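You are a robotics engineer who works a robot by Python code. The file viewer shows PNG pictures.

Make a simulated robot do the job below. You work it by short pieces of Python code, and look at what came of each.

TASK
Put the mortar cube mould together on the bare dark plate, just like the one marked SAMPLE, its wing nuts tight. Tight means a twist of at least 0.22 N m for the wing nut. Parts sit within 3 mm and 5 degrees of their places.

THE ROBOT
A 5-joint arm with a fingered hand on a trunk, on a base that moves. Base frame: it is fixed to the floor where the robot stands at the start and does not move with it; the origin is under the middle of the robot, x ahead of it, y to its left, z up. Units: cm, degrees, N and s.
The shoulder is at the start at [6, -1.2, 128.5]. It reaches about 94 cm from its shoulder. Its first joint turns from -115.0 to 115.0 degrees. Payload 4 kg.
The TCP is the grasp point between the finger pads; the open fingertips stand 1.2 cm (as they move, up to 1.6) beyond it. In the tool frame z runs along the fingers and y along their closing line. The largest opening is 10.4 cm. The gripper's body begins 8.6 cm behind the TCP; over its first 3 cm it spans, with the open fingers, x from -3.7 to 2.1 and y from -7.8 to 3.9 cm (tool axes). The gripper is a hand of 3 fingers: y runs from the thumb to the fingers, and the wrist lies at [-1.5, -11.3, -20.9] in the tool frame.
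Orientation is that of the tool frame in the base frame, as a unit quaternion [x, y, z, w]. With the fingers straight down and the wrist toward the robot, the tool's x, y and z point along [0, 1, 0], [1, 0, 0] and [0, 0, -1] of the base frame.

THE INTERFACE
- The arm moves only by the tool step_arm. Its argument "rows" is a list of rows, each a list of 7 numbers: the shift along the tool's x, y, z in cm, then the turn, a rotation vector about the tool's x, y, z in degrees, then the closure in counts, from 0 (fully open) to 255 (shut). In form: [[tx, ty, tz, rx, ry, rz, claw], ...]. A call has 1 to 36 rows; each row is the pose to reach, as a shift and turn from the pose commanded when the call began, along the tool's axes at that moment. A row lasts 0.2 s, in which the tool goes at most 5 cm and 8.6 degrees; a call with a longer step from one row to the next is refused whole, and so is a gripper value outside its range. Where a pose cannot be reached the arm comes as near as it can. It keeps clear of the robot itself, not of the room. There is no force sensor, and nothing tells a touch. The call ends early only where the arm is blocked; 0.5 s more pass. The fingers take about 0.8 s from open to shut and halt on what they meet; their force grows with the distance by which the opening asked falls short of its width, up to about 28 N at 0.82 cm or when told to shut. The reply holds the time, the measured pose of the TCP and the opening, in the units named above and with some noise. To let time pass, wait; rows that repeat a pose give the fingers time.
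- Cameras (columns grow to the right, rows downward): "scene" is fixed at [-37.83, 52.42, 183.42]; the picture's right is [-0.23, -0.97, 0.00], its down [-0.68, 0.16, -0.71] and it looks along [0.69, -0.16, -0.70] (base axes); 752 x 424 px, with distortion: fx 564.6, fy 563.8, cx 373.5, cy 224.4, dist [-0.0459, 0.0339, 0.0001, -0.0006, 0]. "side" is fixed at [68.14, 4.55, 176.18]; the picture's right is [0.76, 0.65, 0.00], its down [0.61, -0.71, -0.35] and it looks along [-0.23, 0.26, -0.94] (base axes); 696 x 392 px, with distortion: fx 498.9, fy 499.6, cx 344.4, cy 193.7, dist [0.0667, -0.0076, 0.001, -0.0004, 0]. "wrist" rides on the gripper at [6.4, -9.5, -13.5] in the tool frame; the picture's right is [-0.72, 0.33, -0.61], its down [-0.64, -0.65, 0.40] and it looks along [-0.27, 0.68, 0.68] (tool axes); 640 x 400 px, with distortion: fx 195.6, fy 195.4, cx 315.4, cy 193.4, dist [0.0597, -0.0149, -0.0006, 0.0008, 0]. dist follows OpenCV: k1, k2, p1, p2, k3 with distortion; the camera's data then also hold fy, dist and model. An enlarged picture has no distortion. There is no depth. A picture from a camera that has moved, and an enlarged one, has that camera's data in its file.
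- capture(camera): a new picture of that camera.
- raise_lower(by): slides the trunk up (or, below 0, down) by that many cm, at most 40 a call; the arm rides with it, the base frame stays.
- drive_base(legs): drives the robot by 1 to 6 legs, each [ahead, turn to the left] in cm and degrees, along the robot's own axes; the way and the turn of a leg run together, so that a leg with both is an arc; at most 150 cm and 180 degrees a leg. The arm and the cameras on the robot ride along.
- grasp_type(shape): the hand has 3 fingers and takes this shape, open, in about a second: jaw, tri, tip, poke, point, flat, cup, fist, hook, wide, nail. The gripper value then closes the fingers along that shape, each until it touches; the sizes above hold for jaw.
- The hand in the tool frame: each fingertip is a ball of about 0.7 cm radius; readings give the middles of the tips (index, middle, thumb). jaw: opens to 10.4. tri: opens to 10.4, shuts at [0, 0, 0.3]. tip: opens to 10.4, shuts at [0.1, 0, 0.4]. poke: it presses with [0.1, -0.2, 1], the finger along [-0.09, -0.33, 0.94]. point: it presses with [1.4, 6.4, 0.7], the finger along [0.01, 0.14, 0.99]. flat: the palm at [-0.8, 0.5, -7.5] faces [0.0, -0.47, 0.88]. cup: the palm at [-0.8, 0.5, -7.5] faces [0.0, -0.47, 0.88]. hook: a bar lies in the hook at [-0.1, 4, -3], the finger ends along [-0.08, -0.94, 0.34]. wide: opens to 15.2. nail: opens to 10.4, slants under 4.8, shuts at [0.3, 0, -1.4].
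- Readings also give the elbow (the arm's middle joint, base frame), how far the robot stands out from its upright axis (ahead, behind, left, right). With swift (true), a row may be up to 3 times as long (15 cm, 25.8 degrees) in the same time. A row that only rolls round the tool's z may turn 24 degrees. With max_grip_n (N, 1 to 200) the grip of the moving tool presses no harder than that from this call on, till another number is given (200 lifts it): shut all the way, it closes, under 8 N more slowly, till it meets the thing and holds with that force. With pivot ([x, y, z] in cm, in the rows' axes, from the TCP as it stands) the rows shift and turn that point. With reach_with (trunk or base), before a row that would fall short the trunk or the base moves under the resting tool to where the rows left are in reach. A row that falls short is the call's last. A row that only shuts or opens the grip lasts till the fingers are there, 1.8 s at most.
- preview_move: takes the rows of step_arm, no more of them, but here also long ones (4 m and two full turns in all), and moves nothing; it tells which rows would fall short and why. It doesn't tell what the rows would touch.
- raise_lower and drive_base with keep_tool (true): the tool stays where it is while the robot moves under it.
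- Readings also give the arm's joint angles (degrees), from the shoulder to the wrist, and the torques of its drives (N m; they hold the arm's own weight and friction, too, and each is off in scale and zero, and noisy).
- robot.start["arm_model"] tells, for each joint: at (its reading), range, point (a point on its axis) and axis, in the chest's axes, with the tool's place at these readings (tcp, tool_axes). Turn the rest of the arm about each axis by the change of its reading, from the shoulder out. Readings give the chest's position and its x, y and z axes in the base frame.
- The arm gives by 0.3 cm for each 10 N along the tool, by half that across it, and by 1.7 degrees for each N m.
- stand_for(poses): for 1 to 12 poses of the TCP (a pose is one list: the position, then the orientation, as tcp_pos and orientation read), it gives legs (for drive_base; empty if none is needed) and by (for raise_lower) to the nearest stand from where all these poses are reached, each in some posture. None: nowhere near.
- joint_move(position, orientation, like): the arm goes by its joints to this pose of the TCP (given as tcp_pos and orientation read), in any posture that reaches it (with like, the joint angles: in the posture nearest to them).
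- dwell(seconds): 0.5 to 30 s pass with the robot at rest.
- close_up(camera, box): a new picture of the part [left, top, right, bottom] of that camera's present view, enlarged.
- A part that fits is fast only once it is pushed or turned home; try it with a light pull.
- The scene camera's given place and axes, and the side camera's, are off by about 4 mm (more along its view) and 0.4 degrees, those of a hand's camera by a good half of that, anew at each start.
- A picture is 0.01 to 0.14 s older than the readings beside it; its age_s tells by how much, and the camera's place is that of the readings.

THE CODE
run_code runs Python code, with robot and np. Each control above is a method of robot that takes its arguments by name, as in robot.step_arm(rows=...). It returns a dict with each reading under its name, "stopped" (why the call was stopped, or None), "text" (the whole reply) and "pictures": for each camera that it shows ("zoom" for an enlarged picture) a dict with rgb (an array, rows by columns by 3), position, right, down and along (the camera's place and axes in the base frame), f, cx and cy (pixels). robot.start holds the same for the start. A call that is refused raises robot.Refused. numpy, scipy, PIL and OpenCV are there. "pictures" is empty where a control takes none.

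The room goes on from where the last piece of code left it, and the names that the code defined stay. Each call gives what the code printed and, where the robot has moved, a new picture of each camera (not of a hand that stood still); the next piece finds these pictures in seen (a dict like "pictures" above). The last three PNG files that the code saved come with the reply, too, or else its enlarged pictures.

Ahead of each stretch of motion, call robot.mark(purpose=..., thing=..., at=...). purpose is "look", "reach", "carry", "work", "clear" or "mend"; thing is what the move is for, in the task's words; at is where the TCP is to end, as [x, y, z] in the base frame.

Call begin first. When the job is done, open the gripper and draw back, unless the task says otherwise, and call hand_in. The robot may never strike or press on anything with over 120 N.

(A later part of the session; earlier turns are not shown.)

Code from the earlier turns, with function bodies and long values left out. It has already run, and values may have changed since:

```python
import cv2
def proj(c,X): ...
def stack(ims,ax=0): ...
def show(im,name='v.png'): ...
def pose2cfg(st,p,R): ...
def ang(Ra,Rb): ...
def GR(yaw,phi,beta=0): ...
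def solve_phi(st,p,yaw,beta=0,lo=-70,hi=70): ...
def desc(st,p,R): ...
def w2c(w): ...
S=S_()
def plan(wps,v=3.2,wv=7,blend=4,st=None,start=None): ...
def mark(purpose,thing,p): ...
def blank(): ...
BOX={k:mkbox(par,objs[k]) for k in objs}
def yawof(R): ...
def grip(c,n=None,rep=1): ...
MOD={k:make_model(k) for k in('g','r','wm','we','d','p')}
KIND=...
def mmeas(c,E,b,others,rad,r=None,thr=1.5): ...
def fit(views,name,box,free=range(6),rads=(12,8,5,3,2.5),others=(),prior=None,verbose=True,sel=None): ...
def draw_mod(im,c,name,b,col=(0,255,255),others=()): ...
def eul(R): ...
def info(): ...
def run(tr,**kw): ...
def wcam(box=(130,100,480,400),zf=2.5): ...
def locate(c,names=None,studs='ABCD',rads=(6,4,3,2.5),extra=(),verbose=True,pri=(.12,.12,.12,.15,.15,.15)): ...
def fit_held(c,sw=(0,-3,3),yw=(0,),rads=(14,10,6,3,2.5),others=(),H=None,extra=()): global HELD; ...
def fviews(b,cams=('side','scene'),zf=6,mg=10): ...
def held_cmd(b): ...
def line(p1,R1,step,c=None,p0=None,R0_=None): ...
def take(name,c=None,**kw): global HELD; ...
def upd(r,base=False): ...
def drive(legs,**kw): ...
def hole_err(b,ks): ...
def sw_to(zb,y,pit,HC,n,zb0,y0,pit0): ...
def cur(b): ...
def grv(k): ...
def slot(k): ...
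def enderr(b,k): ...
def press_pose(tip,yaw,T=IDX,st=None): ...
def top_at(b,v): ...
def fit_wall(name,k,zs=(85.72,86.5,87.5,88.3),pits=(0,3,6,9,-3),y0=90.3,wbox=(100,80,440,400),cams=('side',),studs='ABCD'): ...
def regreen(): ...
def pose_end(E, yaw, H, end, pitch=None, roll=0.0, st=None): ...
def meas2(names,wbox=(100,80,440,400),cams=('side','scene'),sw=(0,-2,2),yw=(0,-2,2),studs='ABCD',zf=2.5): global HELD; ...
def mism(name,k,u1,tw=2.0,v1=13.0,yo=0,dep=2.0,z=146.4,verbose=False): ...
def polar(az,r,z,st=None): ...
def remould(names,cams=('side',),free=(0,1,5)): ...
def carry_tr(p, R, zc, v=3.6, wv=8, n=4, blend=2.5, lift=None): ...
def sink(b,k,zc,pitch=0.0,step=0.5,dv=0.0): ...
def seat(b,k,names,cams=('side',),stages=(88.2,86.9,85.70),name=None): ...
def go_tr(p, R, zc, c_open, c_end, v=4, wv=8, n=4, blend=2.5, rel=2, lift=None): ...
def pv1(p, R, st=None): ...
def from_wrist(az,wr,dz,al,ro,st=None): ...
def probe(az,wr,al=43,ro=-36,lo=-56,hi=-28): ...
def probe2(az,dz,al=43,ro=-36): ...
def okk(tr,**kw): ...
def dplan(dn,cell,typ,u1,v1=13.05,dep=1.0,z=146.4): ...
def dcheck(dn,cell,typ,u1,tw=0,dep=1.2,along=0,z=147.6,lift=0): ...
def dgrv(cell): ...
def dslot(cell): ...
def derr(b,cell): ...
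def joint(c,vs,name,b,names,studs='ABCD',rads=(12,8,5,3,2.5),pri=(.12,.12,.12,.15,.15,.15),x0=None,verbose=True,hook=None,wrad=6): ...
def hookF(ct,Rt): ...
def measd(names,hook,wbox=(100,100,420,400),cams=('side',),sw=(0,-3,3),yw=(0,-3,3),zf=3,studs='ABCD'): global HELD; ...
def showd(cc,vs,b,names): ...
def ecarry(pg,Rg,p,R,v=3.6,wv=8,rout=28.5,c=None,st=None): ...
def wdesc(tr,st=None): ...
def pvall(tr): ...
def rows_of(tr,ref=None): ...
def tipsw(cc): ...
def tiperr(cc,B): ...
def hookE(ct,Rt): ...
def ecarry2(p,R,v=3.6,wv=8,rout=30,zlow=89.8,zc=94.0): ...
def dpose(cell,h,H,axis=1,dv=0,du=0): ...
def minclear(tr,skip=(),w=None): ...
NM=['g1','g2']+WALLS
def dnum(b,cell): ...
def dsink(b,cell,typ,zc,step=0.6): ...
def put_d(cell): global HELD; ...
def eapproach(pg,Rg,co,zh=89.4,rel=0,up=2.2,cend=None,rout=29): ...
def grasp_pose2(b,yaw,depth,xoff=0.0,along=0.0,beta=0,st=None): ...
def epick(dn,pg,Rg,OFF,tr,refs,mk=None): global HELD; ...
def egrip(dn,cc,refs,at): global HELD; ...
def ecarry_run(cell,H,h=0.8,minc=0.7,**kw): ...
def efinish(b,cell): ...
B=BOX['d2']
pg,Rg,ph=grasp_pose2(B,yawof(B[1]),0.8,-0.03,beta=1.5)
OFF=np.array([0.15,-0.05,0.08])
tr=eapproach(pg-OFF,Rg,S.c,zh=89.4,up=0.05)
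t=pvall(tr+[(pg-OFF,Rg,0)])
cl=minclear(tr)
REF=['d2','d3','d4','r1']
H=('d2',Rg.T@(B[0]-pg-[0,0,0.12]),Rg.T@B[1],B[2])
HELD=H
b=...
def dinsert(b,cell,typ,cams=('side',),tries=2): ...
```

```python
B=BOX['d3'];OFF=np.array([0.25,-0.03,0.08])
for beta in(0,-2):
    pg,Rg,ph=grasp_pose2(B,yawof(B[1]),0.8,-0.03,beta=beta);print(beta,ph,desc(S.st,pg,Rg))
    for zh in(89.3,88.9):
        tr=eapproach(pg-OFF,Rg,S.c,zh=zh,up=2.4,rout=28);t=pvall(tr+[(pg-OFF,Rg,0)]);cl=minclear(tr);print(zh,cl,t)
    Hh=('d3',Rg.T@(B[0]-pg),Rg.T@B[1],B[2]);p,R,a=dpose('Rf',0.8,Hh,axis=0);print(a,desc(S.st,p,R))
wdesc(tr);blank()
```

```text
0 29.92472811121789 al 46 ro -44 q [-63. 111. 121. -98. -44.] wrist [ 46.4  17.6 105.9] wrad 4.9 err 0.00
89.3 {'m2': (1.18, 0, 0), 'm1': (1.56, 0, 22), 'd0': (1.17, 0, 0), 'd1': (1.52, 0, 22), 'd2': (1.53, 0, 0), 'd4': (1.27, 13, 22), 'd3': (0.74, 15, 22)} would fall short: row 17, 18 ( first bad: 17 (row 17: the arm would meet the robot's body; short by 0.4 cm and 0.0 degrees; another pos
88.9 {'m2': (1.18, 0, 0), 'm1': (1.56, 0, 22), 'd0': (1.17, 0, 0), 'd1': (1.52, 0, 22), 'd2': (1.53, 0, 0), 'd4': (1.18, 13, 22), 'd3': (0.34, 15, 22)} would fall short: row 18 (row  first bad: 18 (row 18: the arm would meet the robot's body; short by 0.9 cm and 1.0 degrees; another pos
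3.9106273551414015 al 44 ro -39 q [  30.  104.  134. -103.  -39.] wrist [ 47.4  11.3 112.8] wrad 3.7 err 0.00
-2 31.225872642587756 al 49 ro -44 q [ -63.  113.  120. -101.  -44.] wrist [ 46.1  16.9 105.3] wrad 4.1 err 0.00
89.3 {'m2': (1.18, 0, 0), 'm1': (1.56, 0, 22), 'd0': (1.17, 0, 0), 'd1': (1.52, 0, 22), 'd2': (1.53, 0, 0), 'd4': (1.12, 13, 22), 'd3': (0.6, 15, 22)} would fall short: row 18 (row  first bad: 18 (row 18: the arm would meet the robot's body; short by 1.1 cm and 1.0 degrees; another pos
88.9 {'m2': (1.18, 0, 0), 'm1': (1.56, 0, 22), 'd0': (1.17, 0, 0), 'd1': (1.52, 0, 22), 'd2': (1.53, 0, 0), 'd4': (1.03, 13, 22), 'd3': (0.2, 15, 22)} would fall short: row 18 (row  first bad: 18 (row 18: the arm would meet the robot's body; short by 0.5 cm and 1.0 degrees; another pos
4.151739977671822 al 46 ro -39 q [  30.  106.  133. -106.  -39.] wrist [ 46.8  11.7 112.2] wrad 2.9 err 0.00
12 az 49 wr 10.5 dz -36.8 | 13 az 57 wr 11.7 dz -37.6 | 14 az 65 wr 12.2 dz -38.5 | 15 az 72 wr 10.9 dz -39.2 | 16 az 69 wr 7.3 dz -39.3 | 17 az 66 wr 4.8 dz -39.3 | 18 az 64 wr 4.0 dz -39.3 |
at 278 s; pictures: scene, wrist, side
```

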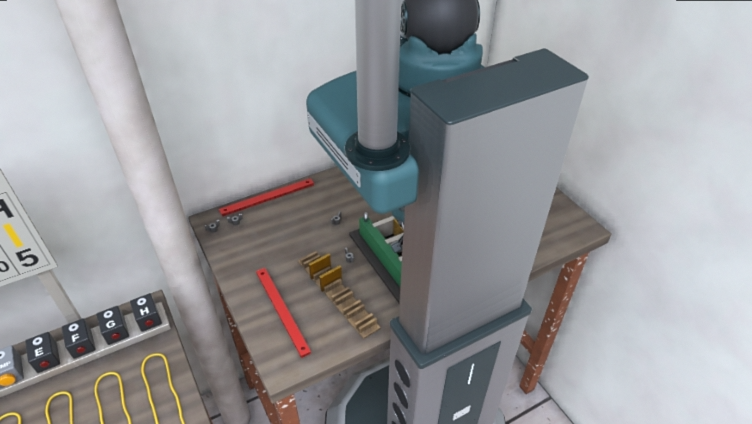

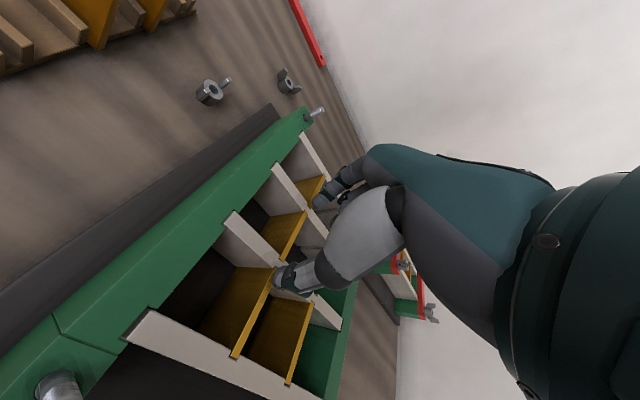

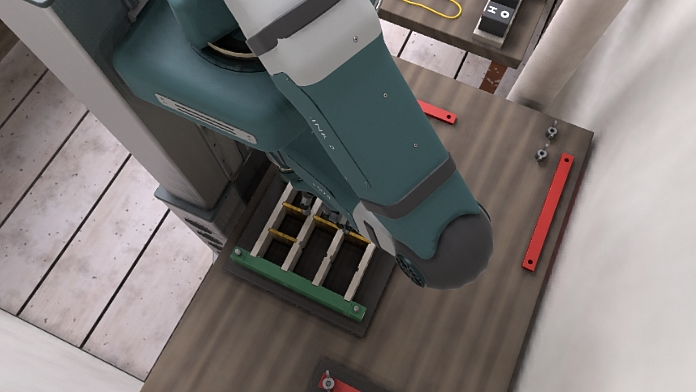

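```python
pg,Rg,ph=grasp_pose2(B,yawof(B[1]),0.8,-0.03,beta=0);ey=Rg[:,1];ex=np.cross([0,0,1],ey);pc_=pg-OFF
a0,r0=pose2cfg(S.st,S.p,S.R);a1,r1=pose2cfg(S.st,pg,Rg);cend=w2c(7.0)
out=pc_+7.5*ey+2.0*ex+[0,0,1.8];side=pc_+1.9*ex+[0,0,0.2]
W=[(S.p+[0,0,2.4],a0,r0,S.c),(polar(15,16,92.6),(a0+a1)/2,(r0+r1)/2,S.c),(polar(45,26,91.3),a1,r1,cend),(polar(60,28,89.7),a1,r1,cend),(out,a1,r1,cend),(side,a1,r1,cend)]
tr=plan(W,v=4,wv=8,blend=2.5);cl=minclear(plan(W,v=1,wv=2,blend=2.5));print(cl)
ex_=line(pc_+1.6*ey+[0,0,1.6],Rg,0.6,p0=pc_,R0_=Rg)
print(pvall(tr+line(pc_,Rg,0.7,p0=side,R0_=Rg)+ex_+line(pc_+7*ey+[0,0,2.4],Rg,2,p0=ex_[-1][0],R0_=Rg)));blank()
```

```text
{'m2': (0.45, 0, 0), 'm1': (0.83, 0, 22), 'd0': (0.44, 0, 0), 'd1': (0.79, 0, 22), 'd2': (0.96, 0, 0), 'd4': (1.05, 52, 22), 'd3': (0.3, 58, 22)}
every row is in reach
at 278 s; pictures: scene, wrist, side
```

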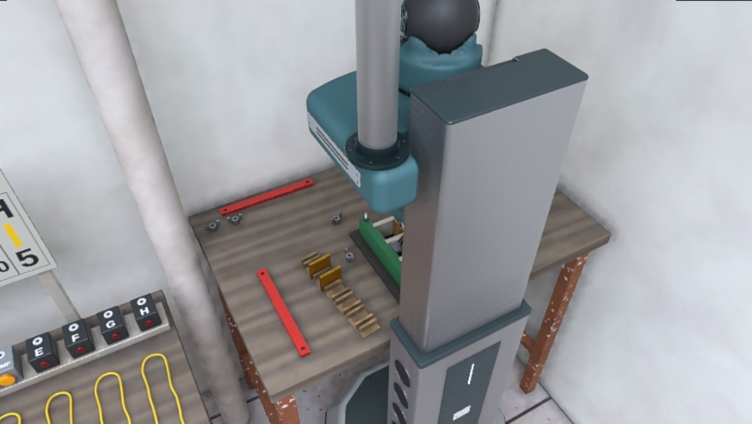

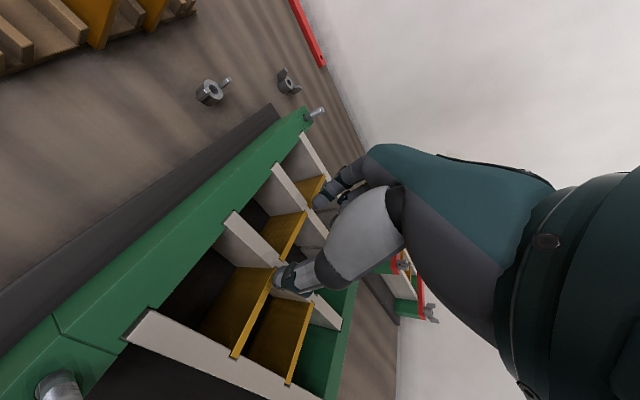

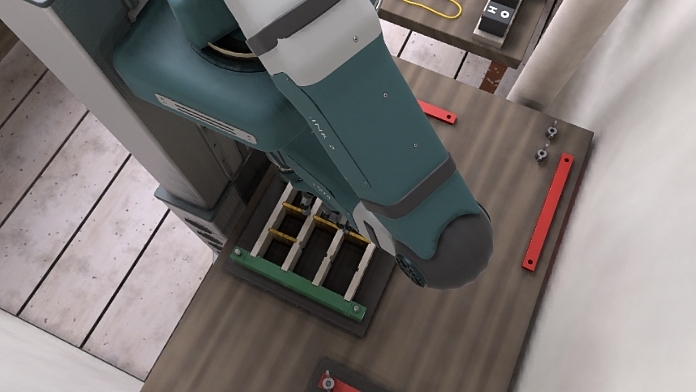

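```python
out=pc_+8.0*ey+3.0*ex+[0,0,2.1];side=pc_+2.2*ex+[0,0,0.4]
W=[(S.p+[0,0,2.4],a0,r0,S.c),(polar(15,16,92.6),(a0+a1)/2,(r0+r1)/2,S.c),(polar(45,26,91.5),a1,r1,cend),(polar(60,28.5,90.0),a1,r1,cend),(out,a1,r1,cend),(side,a1,r1,cend)]
tr=plan(W,v=4,wv=8,blend=2.0);cl=minclear(plan(W,v=1,wv=2,blend=2.0)[3:]);print(cl);t=pvall(tr+line(pc_,Rg,0.7,p0=side,R0_=Rg));print(t)
REF=['d3','d4','r1']
if t.startswith('every') and min(v[0] for v in cl.values())>0.7:
    o=epick('d3',pg,Rg,OFF,tr,REF);remould(NM+['d5','d0','d1','d2']);blank()
```

```text
{'d4': (1.37, 49, 22), 'd3': (0.9, 62, 22)}
every row is in reach
 locate [-2.29  0.12 -0.19  0.12 -4.75 -1.69] {'d3': (18, 0.6), 'd4': (5, 0.2), 'r1': (65, 0.1)} tcp-cmd [-0.34 -0.57 -0.79] [ 4.93 -0.64 -0.93]
 locate [-0.06  0.15  0.03  0.33 -0.29 -0.06] {'d3': (92, 0.4), 'd4': (13, 0.6), 'r1': (90, 0.3)} tcp-cmd [ 0.08 -0.   -0.05] [ 0.29 -0.14 -0.15]
  index [ 4.44 -0.62  2.39] thumb [-3.44 -0.47  2.35]
t 283.1 St(44.24,13.14,h=0.22,z=146.5) p [54.4  30.53 87.84] meas-cmd [-0.22  0.03 -0.1 ] [0.04 0.31 0.19] w 6.64 q [-63.7 109.  122.2 -97.4 -43.6] tq [-0.19 -8.2   4.26 -0.72  0.11] tips [-0.07  3.92  0.37 -0.98 -0.4  -4.66  0.04 -3.96  0.32]
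  g1 [52.66 -2.78 85.72] [-179.92    0.      0.  ] inl 175
  g2 [52.55 15.71 85.72] [ 0.07 -0.08 -0.12] inl 151
  e1 [43.24  6.36 85.72] [90.29  0.    0.  ] inl 140
  m1 [49.5   6.49 85.72] [-89.71   0.     0.  ] inl 135
  m2 [55.69  6.47 85.72] [-89.72   0.     0.  ] inl 147
  e2 [61.88  6.49 85.72] [-89.73   0.     0.  ] inl 95
  d5 [46.4   3.66 85.72] [1.56 0.   0.  ] inl 75
  d0 [58.93  9.28 85.72] [0.14 0.   0.  ] inl 78
  d1 [46.42  9.2  85.72] [1.42 0.   0.  ] inl 79
  d2 [52.56  9.26 85.72] [-0.22  0.    0.  ] inl 62
at 283 s; pictures: scene, wrist, side
```

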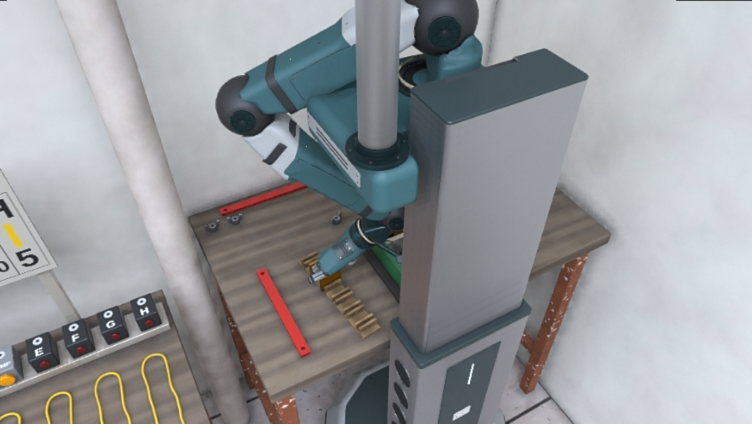

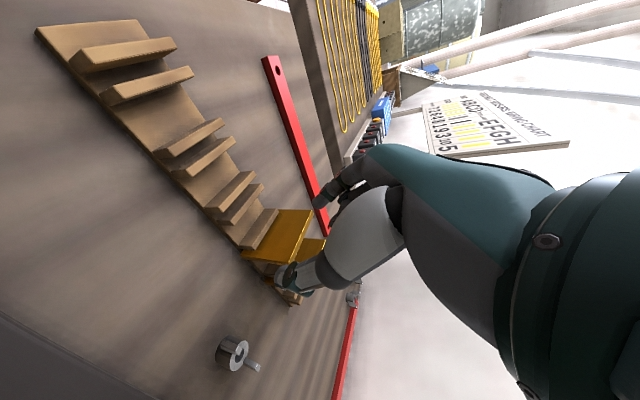

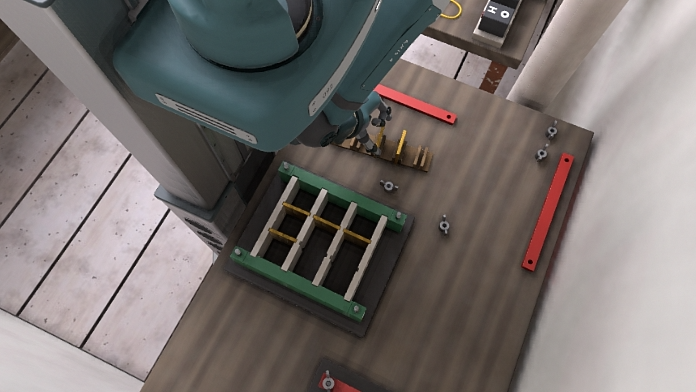

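```python
def sloc(c,names,studs='',**kw):
    # locate from several search radii, keep the most plausible
    best=(-1e9,None)
    for rads in((8,5,3,2.5),(14,10,6,3,2.5),(25,18,12,8,5,3,2.5)):
        cc=locate(c,names=names,studs=studs,rads=rads,pri=(.2,.2,.2,.2,.2,.2),verbose=False,**kw);n=0
        for k in names:
            E,m,nn=mmeas(cc,MOD[KIND[k]][0],BOX[k],[BOX[j] for j in BOX if j!=k],2.5,c['r'])
            if len(E): n+=(np.abs(((proj(cc,BOX[k][0]+E[:,:3]@BOX[k][1].T)-m)*nn).sum(1))<0.8).sum()
        dr=ang(cc['tR'],c['tR']);dp=np.linalg.norm(cc['tp']-c['tp']);sc=n-100*max(0,dr-0.5)-200*max(0,dp-0.5)
        if sc>best[0]: best=(sc,cc,n,dr,dp)
    cc=best[1];print('  sloc inl %d drot %.2f dpos %.2f'%best[2:],'tcp-cmd',cc['tp']-S.p);return cc
c=wcam((100,60,440,400),2.5);cc=sloc(c,['d3','d4','r1','g2']);T=tiperr(cc,B)
vs=fviews(B);bb=fit(vs,'d3',B,rads=(6,4,3,2.5),others=[BOX['d4']]);print(bb[0]-B[0],eul(bb[1]))
ims=[]
for w,_ in vs:
    i2=w['rgb'].copy();draw_mod(i2,w,'d3',B)
    for q in proj(w,tipsw(cc)[[0,2]]): cv2.circle(i2,(int(q[0]),int(q[1])),int(0.7*w['f']/np.linalg.norm(w['C']-B[0])),(255,0,0),1)
    ims.append(i2)
im=cc['rgb'].copy();draw_mod(im,cc,'d3',B);show(stack([im,stack(ims,0)],1))
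```

```text
sloc inl 233 drot 0.14 dpos 0.24 tcp-cmd [ 0.04 -0.03 -0.02]
  index [ 4.42 -0.56  2.42] thumb [-3.46 -0.45  2.38]
 fit d3 [ 0.06  0.06 -0.02 -0.08  1.02  1.04] sd [0.01 0.01 0.03 0.49 0.31 0.22] n [48, 54] med 0.26 inl 103
[ 0.06  0.06 -0.02] [98.19 -0.06  1.03]
at 283 s; pictures: v.png
```

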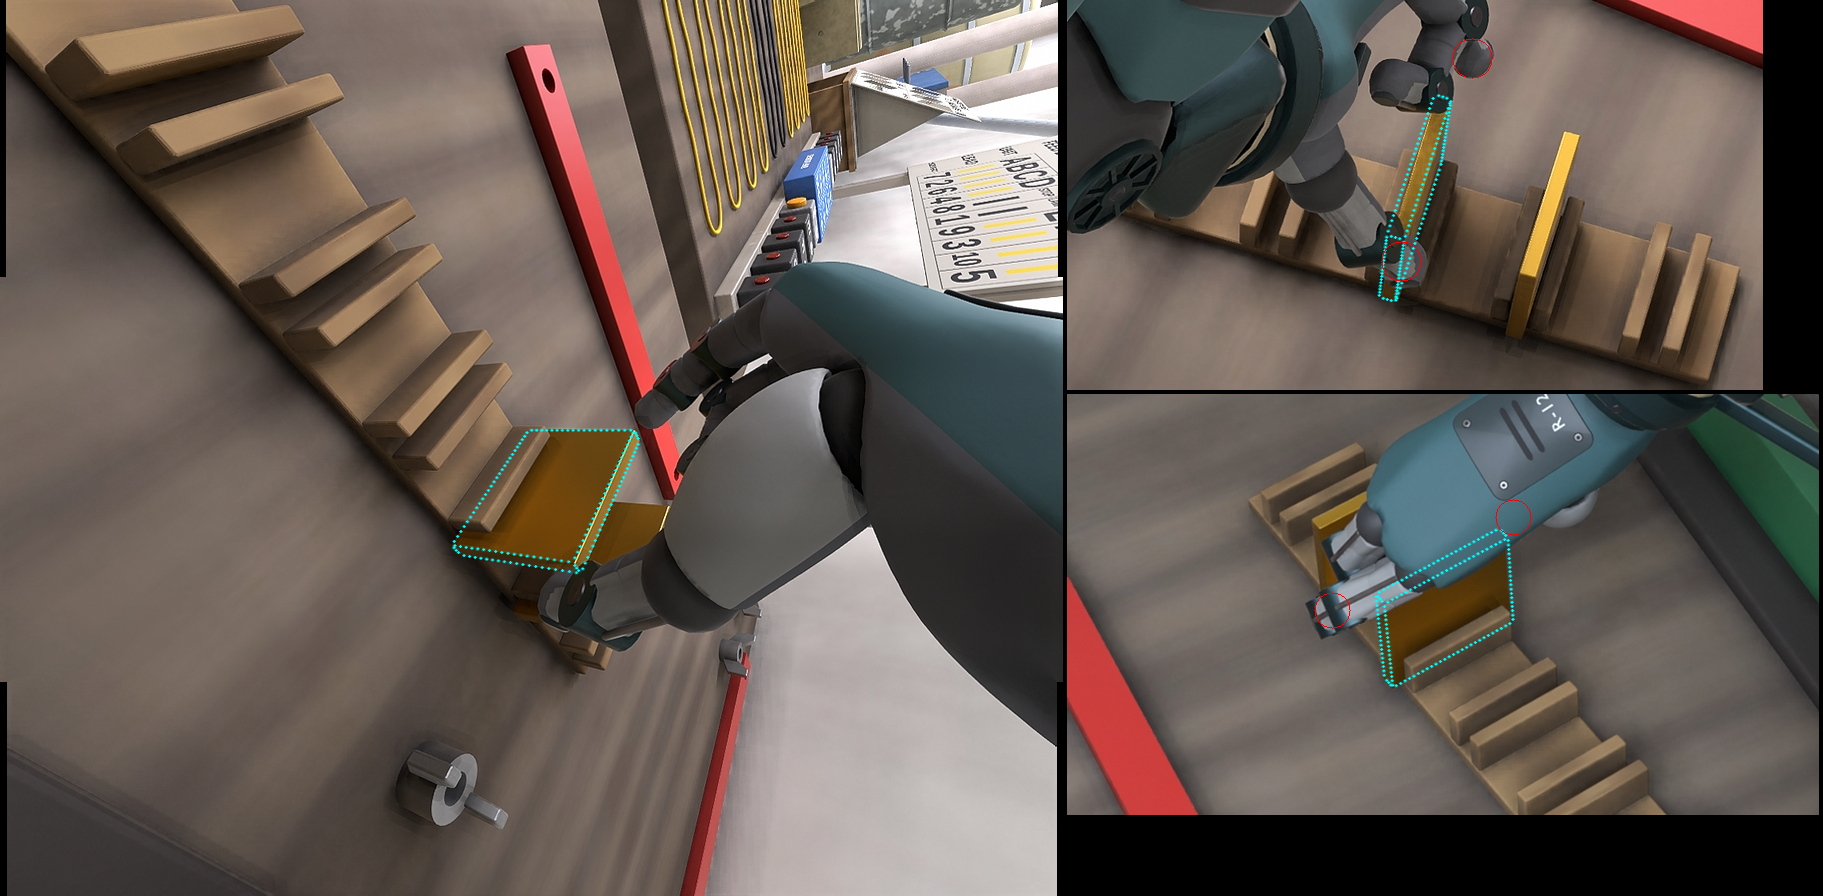

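```python
OFF=np.array([0.17,-0.03,0.03]);p1=pg-OFF;pm=S.p+ey*((p1-S.p)@ey)
run(line(pm,Rg,0.5)+line(p1,Rg,0.5,p0=pm,R0_=Rg));info()
c=wcam((100,60,440,400),2.5);cc=sloc(c,['d4','r1','g2','d3'])
vs=fviews(B);bb=fit(vs+[(cc,cc['r'])],'d3',B,rads=(6,4,3,2.5),others=[BOX['d4']]);print(bb[0]-B[0],eul(bb[1]));T=tiperr(cc,bb);blank()
```

```text
t 284.2 St(44.24,13.14,h=0.22,z=146.4) p [53.9  29.98 87.02] meas-cmd [-0.04 -0.13  0.06] [-0.    0.02  0.06] w 6.63 q [-64.  110.9 120.9 -97.9 -43.3] tq [-0.7  -7.58  4.41 -0.8   0.16] tips [-0.07  3.92  0.37 -0.98 -0.4  -4.66  0.04 -3.96  0.32]
  sloc inl 192 drot 0.43 dpos 0.27 tcp-cmd [ 0.24 -0.02  0.08]
 fit d3 [ 0.02  0.03 -0.02 -0.01  0.04  0.97] sd [0.   0.01 0.01 0.21 0.14 0.14] n [80, 37, 100] med 0.23 inl 206
[ 0.02  0.03 -0.02] [98.13  0.01  0.04]
  index [ 3.9  -0.19  1.73] thumb [-3.98 -0.01  1.67]
at 284 s; pictures: scene, wrist, side
```

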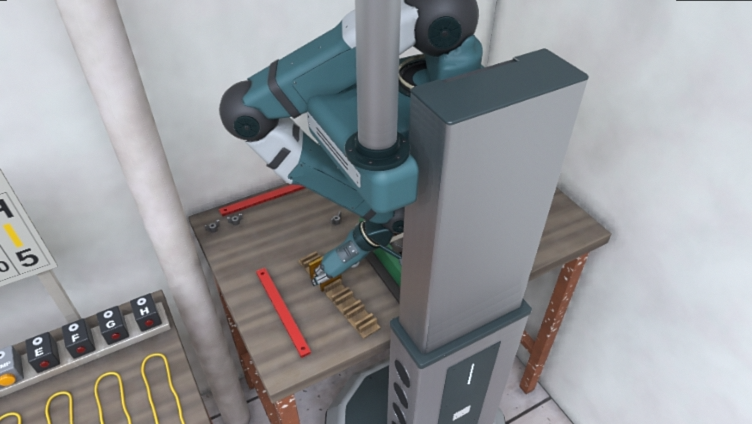

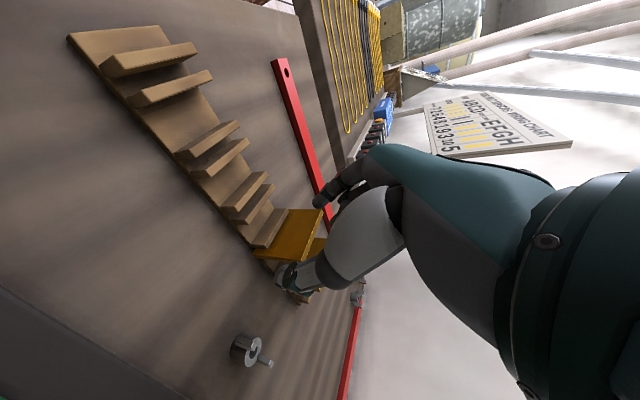

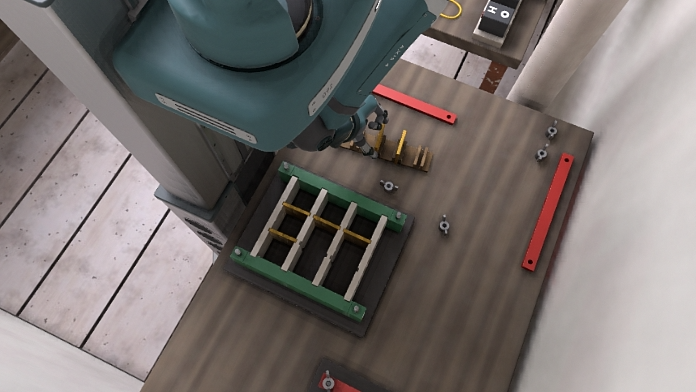

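```python
B=bb;BOX['d3']=bb;pc_=S.p.copy()
def keepyaw(p,y,beta=0): return GR(y,solve_phi(S.st,p,y,beta),beta)
y0=np.degrees(np.arctan2(S.R[1,1],S.R[0,1]))
P=[pc_+s*ey+[0,0,z] for s,z in((0,0.4),(0.2,0.85),(0.7,1.3),(1.4,1.7),(2.0,1.9))]
tr=[(p,keepyaw(p,y0+0.6*k/4),w2c(4.3)) for k,p in enumerate(P)];t=pvall(tr);print(t)
if t.startswith('every'):
    grip(w2c(4.3),9);take('d3');HELD=(HELD[0],HELD[1]-S.R.T@(cc['tp']-S.p),HELD[2],HELD[3]);mark('carry','brass divider',[58.8,3.7,89.6])
    run(tr);info();H0=HELD
    c=wcam((140,140,400,380),3);b=fit_held(c,sw=(0,-3,3),yw=(0,-3,3));cc,b=joint(c,[],'d3',b,[],'',hook=hookE);H=('d3',cc['tR'].T@(b[0]-cc['tp']),cc['tR'].T@b[1],b[2]);HELD=H;print(H0[1],H[1]);tiperr(cc,b);showd(cc,[],b,[])
    p,R,a=dpose('Rf',0.8,H,axis=0);print('tilt %.1f'%a,desc(S.st,p,R))
```

```text
every row is in reach
t 286.9 St(44.24,13.15,h=0.22,z=146.5) p [53.65 31.97 88.92] meas-cmd [-0.01  0.05  0.05] [-0.16 -0.04  0.1 ] w 4.88 q [-66.3 104.9 125.  -94.6 -40.9] tq [-0.52 -8.39  4.25 -0.93  0.11] tips [ 0.    3.06  0.41 -0.93 -0.19 -5.87  0.   -3.52  0.32]
 fit d3 [-0.   -0.    0.   -0.01 -0.02 -0.01] sd [0.04 0.03 0.04 0.26 0.32 0.27] n [96] med 0.12 inl 101
  held: pos [53.85 31.82 87.22] ypr [98.16  0.59  1.98] in tool [ 0.89 -0.15  1.76] slip [ 0.51 -0.43  0.34]
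 joint [-0.   -0.    0.    0.01  0.02 -0.01 -0.    0.    0.   -0.    0.    0.  ] [('part', 91, 0.1)] inl 90 sd [0.18 0.18 0.18] in tool [ 0.89 -0.15  1.76]
[0.92 0.02 1.77] [ 0.89 -0.15  1.76]
  index [ 3.2  -0.12  1.63] thumb [-3.38 -0.06  1.67]
tilt 3.5 al 44 ro -39 q [  30.  104.  134. -103.  -39.] wrist [ 47.5  11.3 112.8] wrad 3.7 err 0.00
at 287 s; pictures: scene, wrist, side, v.png
```

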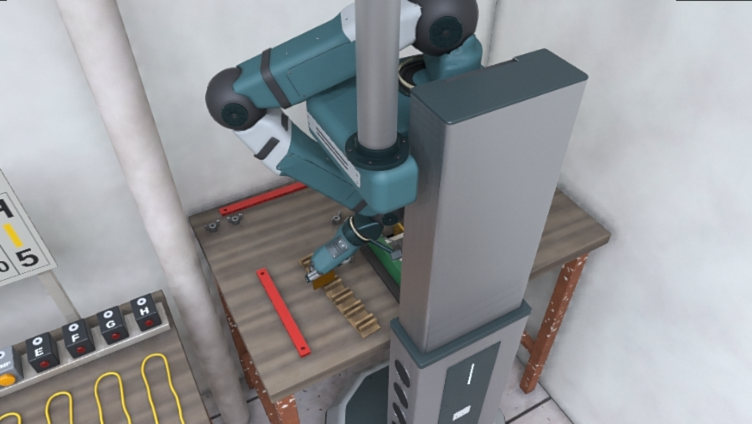

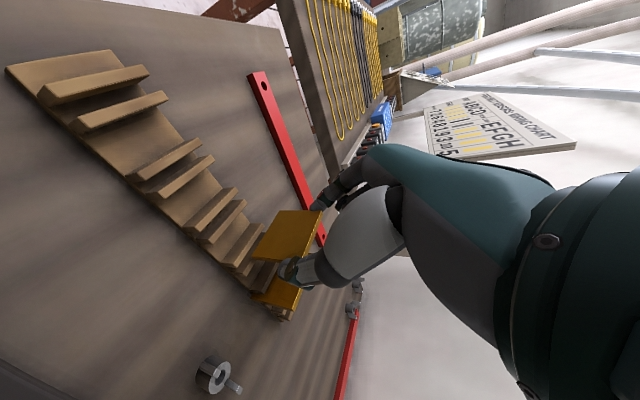

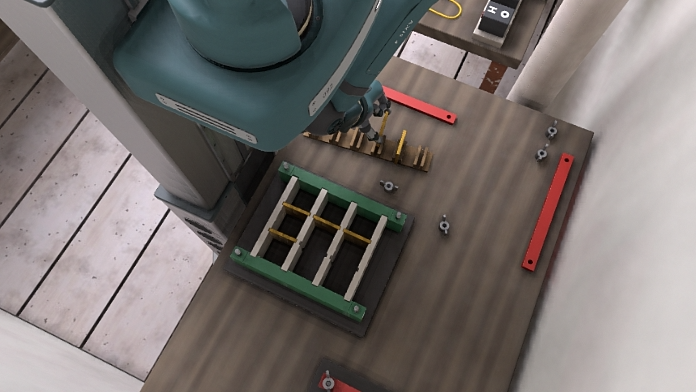

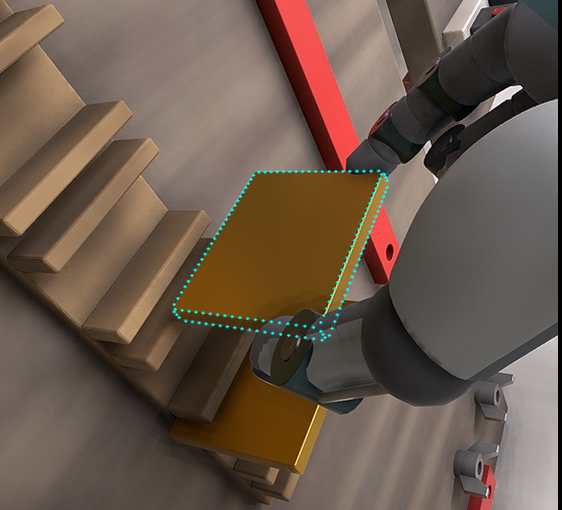

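```python
def ecarry2(p,R,v=3.6,wv=8,rout=28.5,zlow=90.0,zc=94.0):
    st=S.st;a0,r0=pose2cfg(st,S.p,S.R);a1,r1=pose2cfg(st,p,R);d1=p-st.J;z1=np.degrees(np.arctan2(d1[1],d1[0]));q1=np.hypot(*d1[:2])
    W=[(polar(64,26.5,90.3),a0,r0,None),(polar(57,28,92.6),a0,r0,None),(polar(44,24,zc),a1,r1,None),(polar(20,15.5,zc+0.2),a1,r1,None),(polar(-10,15.5,zc),a1,r1,None),(polar(z1+4,q1,zc),a1,r1,None),(p,a1,r1,None)]
    return plan(W,v=v,wv=wv,blend=2.5)
if ecarry_run('Rf',H):
    info();cc,vs,b=measd(NM,hookE,wbox=(100,100,420,400));derr(b,'Rf');showd(cc,vs,b,NM)
```

```text
tilt 3.5 al 44 ro -39 q [  30.  104.  134. -103.  -39.] wrist [ 47.5  11.3 112.8] wrad 3.7 err 0.00
{'held-rack': (0.58, 0), 'held-d4': (0.38, 9), 'held-g2': (1.46, 39), 'held-m2': (0.78, 57), 'held-e2': (0.78, 57), 'held-d0': (1.41, 47), 'held-d2': (2.0, 46)}
17 would fall short: row 3, 4, 5, first bad: 3 (row 3: the arm would meet the robot's body; short by 0.9 cm and 1.0 degrees; another post
at 287 s; pictures: scene, wrist, side
```

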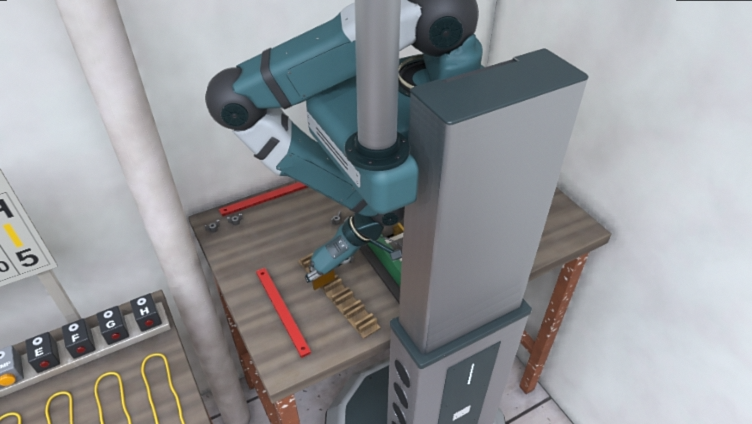

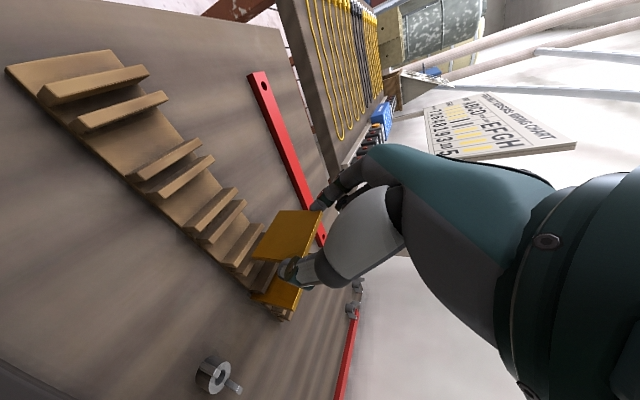

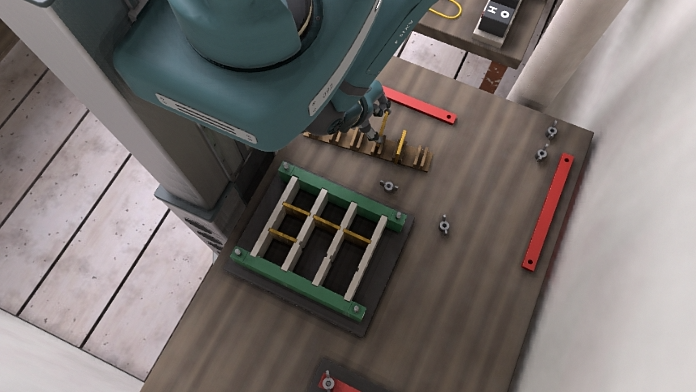

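```python
def ecarry2(p,R,v=3.6,wv=8,zc=94.0):
    st=S.st;a0,r0=pose2cfg(st,S.p,S.R);a1,r1=pose2cfg(st,p,R);d1=p-st.J;z1=np.degrees(np.arctan2(d1[1],d1[0]));q1=np.hypot(*d1[:2])
    W=[(polar(65,28,89.9),a0,r0,None),(polar(57,31.5,92.0),a0,r0,None),(polar(46,30,93.6),a1,r1,None),(polar(35,21,zc),a1,r1,None),(polar(15,15.5,zc+0.2),a1,r1,None),(polar(-10,15.5,zc),a1,r1,None),(polar(z1+4,q1,zc),a1,r1,None),(p,a1,r1,None)]
    return plan(W,v=v,wv=wv,blend=2.5)
if ecarry_run('Rf',H):
    info();cc,vs,b=measd(NM,hookE,wbox=(100,100,420,400));derr(b,'Rf');showd(cc,vs,b,NM)
```

```text
tilt 3.5 al 44 ro -39 q [  30.  104.  134. -103.  -39.] wrist [ 47.5  11.3 112.8] wrad 3.7 err 0.00
{'held-rack': (0.55, 0), 'held-d4': (1.97, 5), 'held-g2': (1.48, 46), 'held-m2': (0.78, 64), 'held-e2': (0.78, 64), 'held-d0': (1.41, 54)}
19 every row is in reach
t 291.2 St(44.25,13.15,h=0.22,z=146.4) p [58.94  3.5  93.38] meas-cmd [ 0.13 -0.09  0.03] [-0.14  0.   -0.1 ] w 4.88 q [  30.2  103.9  134.4 -102.7  -38.6] tq [-0.14 -8.19  5.96 -0.8   0.13] tips [ 0.    3.06  0.41 -0.93 -0.19 -5.87  0.   -3.52  0.32]
 fit d3 [-0.    0.   -0.    0.01  0.01 -0.05] sd [0.03 0.05 0.04 0.35 0.34 0.35] n [90] med 0.15 inl 92
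  held: pos [58.77  3.53 91.49] ypr [-0.09 -0.02  3.8 ] in tool [ 0.85 -0.14  1.84] slip [-0.03  0.34  0.21]
 joint [ 0.05 -0.05 -0.03 -0.48 -0.11  0.26 -0.02 -0.02 -0.    0.04 -0.06  0.03] [('part', 85, 0.3), ('part', 87, 0.2), ('g1', 58, 0.2), ('g2', 52, 0.3), ('m1', 52, 0.7), ('m2', 158, 0.1), ('e2', 106, 0.1), ('B', 14, 0.7), ('C', 19, 0.4)] inl 576 sd [0.01 0.   0.01] in tool [ 0.82 -0.1   1.89]
  wrist only [58.82  3.43 91.45] [ 0.23 -0.08  3.7 ] | joint [58.87  3.38 91.41] [ 0.49 -0.19  3.22]
  near: dv -0.17 gap 0.18 h 0.79 | far: dv -0.14 gap 0.03 h 0.81 | ypr [ 0.49 -0.19  3.22]
at 291 s; pictures: scene, wrist, side, v.png
```

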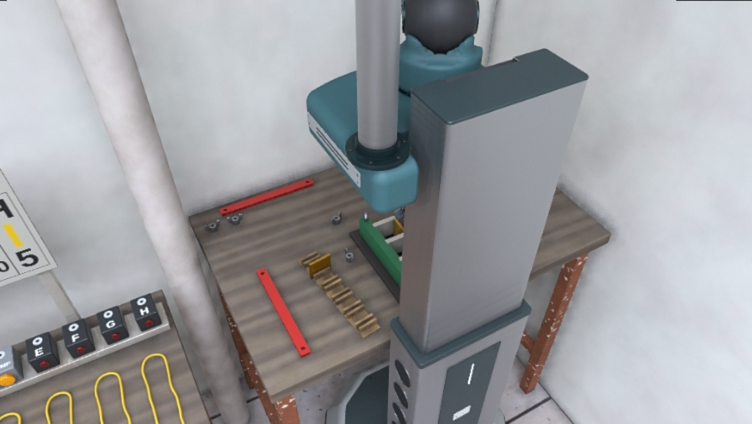

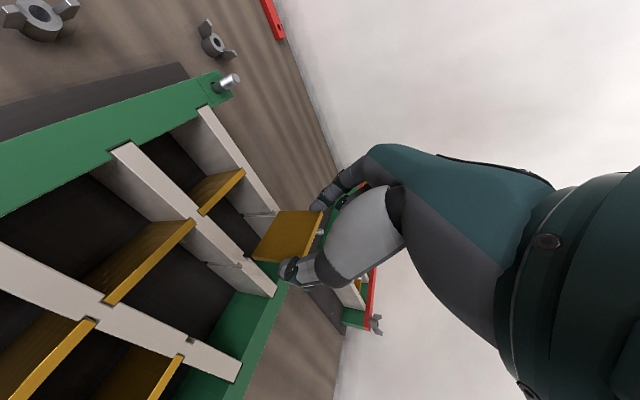

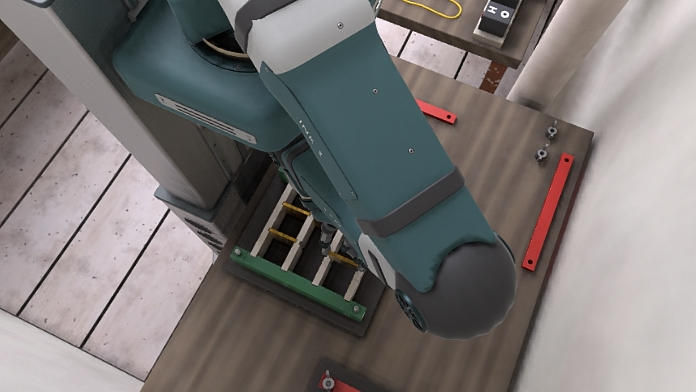

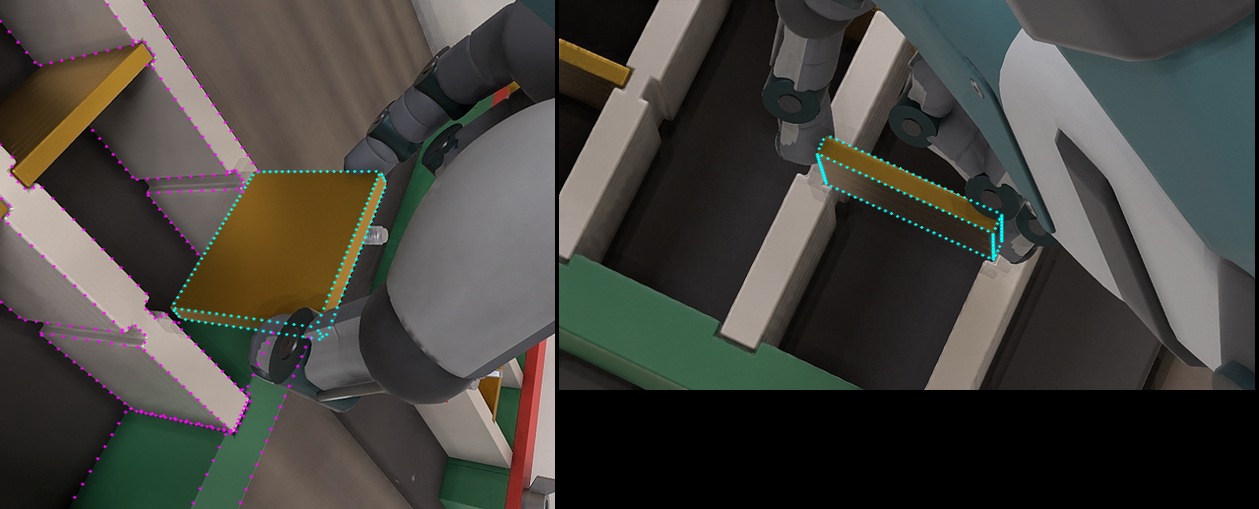

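```python
print(efinish(b,'Rf'))
```

```text
move [-0.06  0.11 -0.51] tilt 3.8
 fit d3 [-0.    0.    0.   -0.02 -0.02  0.  ] sd [0.02 0.04 0.04 0.29 0.41 0.38] n [96] med 0.18 inl 100
  held: pos [58.71  3.64 90.86] ypr [-0.64  0.35  3.73] in tool [ 0.86 -0.16  1.79] slip [ 0.74 -0.17  0.4 ]
 joint [ 0.06 -0.09 -0.07 -0.18 -0.39  0.52  0.    0.    0.   -0.01  0.01  0.  ] [('part', 82, 0.3), ('part', 80, 0.2), ('g1', 60, 0.3), ('g2', 53, 0.4), ('m1', 55, 0.5), ('m2', 151, 0.1), ('e2', 97, 0.1), ('B', 11, 0.7), ('C', 9, 0.2)] inl 544 sd [0.01 0.01 0.01] in tool [ 0.81 -0.1   1.89]
  wrist only [58.75  3.57 90.91] [-0.63  0.34  3.81] | joint [58.81  3.49 90.83] [-0.12 -0.05  3.63]
  near: dv -0.02 gap 0.12 h 0.22 | far: dv -0.05 gap 0.09 h 0.23 | ypr [-0.12 -0.05  3.63]
 fit d3 [-0.01  0.01  0.01 -0.06  0.07 -0.1 ] sd [0.04 0.06 0.05 0.37 0.46 0.46] n [82] med 0.11 inl 85
  held: pos [58.75  3.64 89.83] ypr [-0.39  0.01  4.59] in tool [ 0.88 -0.16  1.79] slip [0.46 1.04 0.31]
 joint [ 0.08 -0.09 -0.06 -0.45 -0.25  0.58 -0.   -0.01  0.    0.01 -0.    0.02] [('part', 87, 0.2), ('part', 70, 0.1), ('g1', 71, 0.2), ('g2', 43, 0.6), ('m1', 41, 0.7), ('m2', 153, 0.1), ('e2', 94, 0.1), ('C', 6, 0.1)] inl 520 sd [0.01 0.   0.01] in tool [ 0.82 -0.09  1.87]
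  wrist only [58.74  3.59 89.82] [-0.36  0.14  4.45] | joint [58.81  3.5  89.76] [ 0.22 -0.11  3.99]
  near: dv -0.01 gap 0.12 h -0.86 | far: dv -0.01 gap 0.09 h -0.85 | ypr [ 0.22 -0.11  3.99]
t 293.4 St(44.24,13.14,h=0.22,z=146.4) p [58.87  3.64 91.69] meas-cmd [ 0.07  0.05 -0.05] [-0.02  0.03  0.03] w 4.88 q [  30.1  105.9  131.3 -101.2  -38.1] tq [-0.44 -7.64  5.33 -0.83  0.14] tips [ 0.    3.06  0.41 -0.93 -0.19 -5.87  0.   -3.52  0.32]
  index [ 3.15 -0.03  1.68] thumb [-3.43  0.08  1.76]
zc 87.61274116608702
  give -4.8 [-0.01  0.29 -2.15]
4 rows q [  29.  107.  127. -101.  -38.] [ 30. 108. 130. -99. -37.] OK {'held-e2': (-0.21, 0), 'held-m2': (-0.24, 3), 'e2': (0.1, 3, 0), 'm2': (0.4, 3, 22)}
t 294.6 St(44.24,13.14,h=0.22,z=146.4) p [58.86  3.93 89.55] meas-cmd [-0.01 -0.02  0.1 ] [-0.21  0.02  0.3 ] w 4.88 q [ 29.4 108.3 127.6 -99.4 -37.3] tq [-0.01 -7.43  5.1  -0.77  0.07] tips [ 0.    3.06  0.41 -0.93 -0.19 -5.87  0.   -3.52  0.32]
 fit d3 [ 0.03 -0.04 -0.04  0.22 -0.09  0.28] sd [0.11 0.17 0.16 0.84 0.58 0.69] n [66] med 0.26 inl 71
  held: pos [58.97  3.7  87.44] ypr [-3.78  3.32  1.45] in tool [0.66 0.12 2.09] slip [ 4.81 -3.23  2.13]
 joint [-0.1  -0.11 -0.06 -0.69 -3.46  4.78  0.    0.   -0.   -0.    0.   -0.01] [('part', 79, 0.2), ('part', 46, 0.3), ('g1', 40, 0.2), ('g2', 44, 0.4), ('m1', 43, 0.8), ('m2', 123, 0.2), ('e2', 91, 0.2)] inl 427 sd [0.01 0.   0.01] in tool [ 0.69 -0.12  1.94]
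  wrist only [58.84  3.81 87.68] [-4.55  3.74  0.4 ] | joint [58.74  3.7  87.62] [ 0.22  0.26 -0.15]
  near: dv 0.01 gap 0.03 h -2.98 | far: dv 0.02 gap 0.18 h -3.00 | ypr [ 0.22  0.26 -0.15]
 placed d3 148 [58.69  3.69 85.74] [0.13 0.2  0.16]
True
at 296 s; pictures: scene, wrist, side, v.png
```

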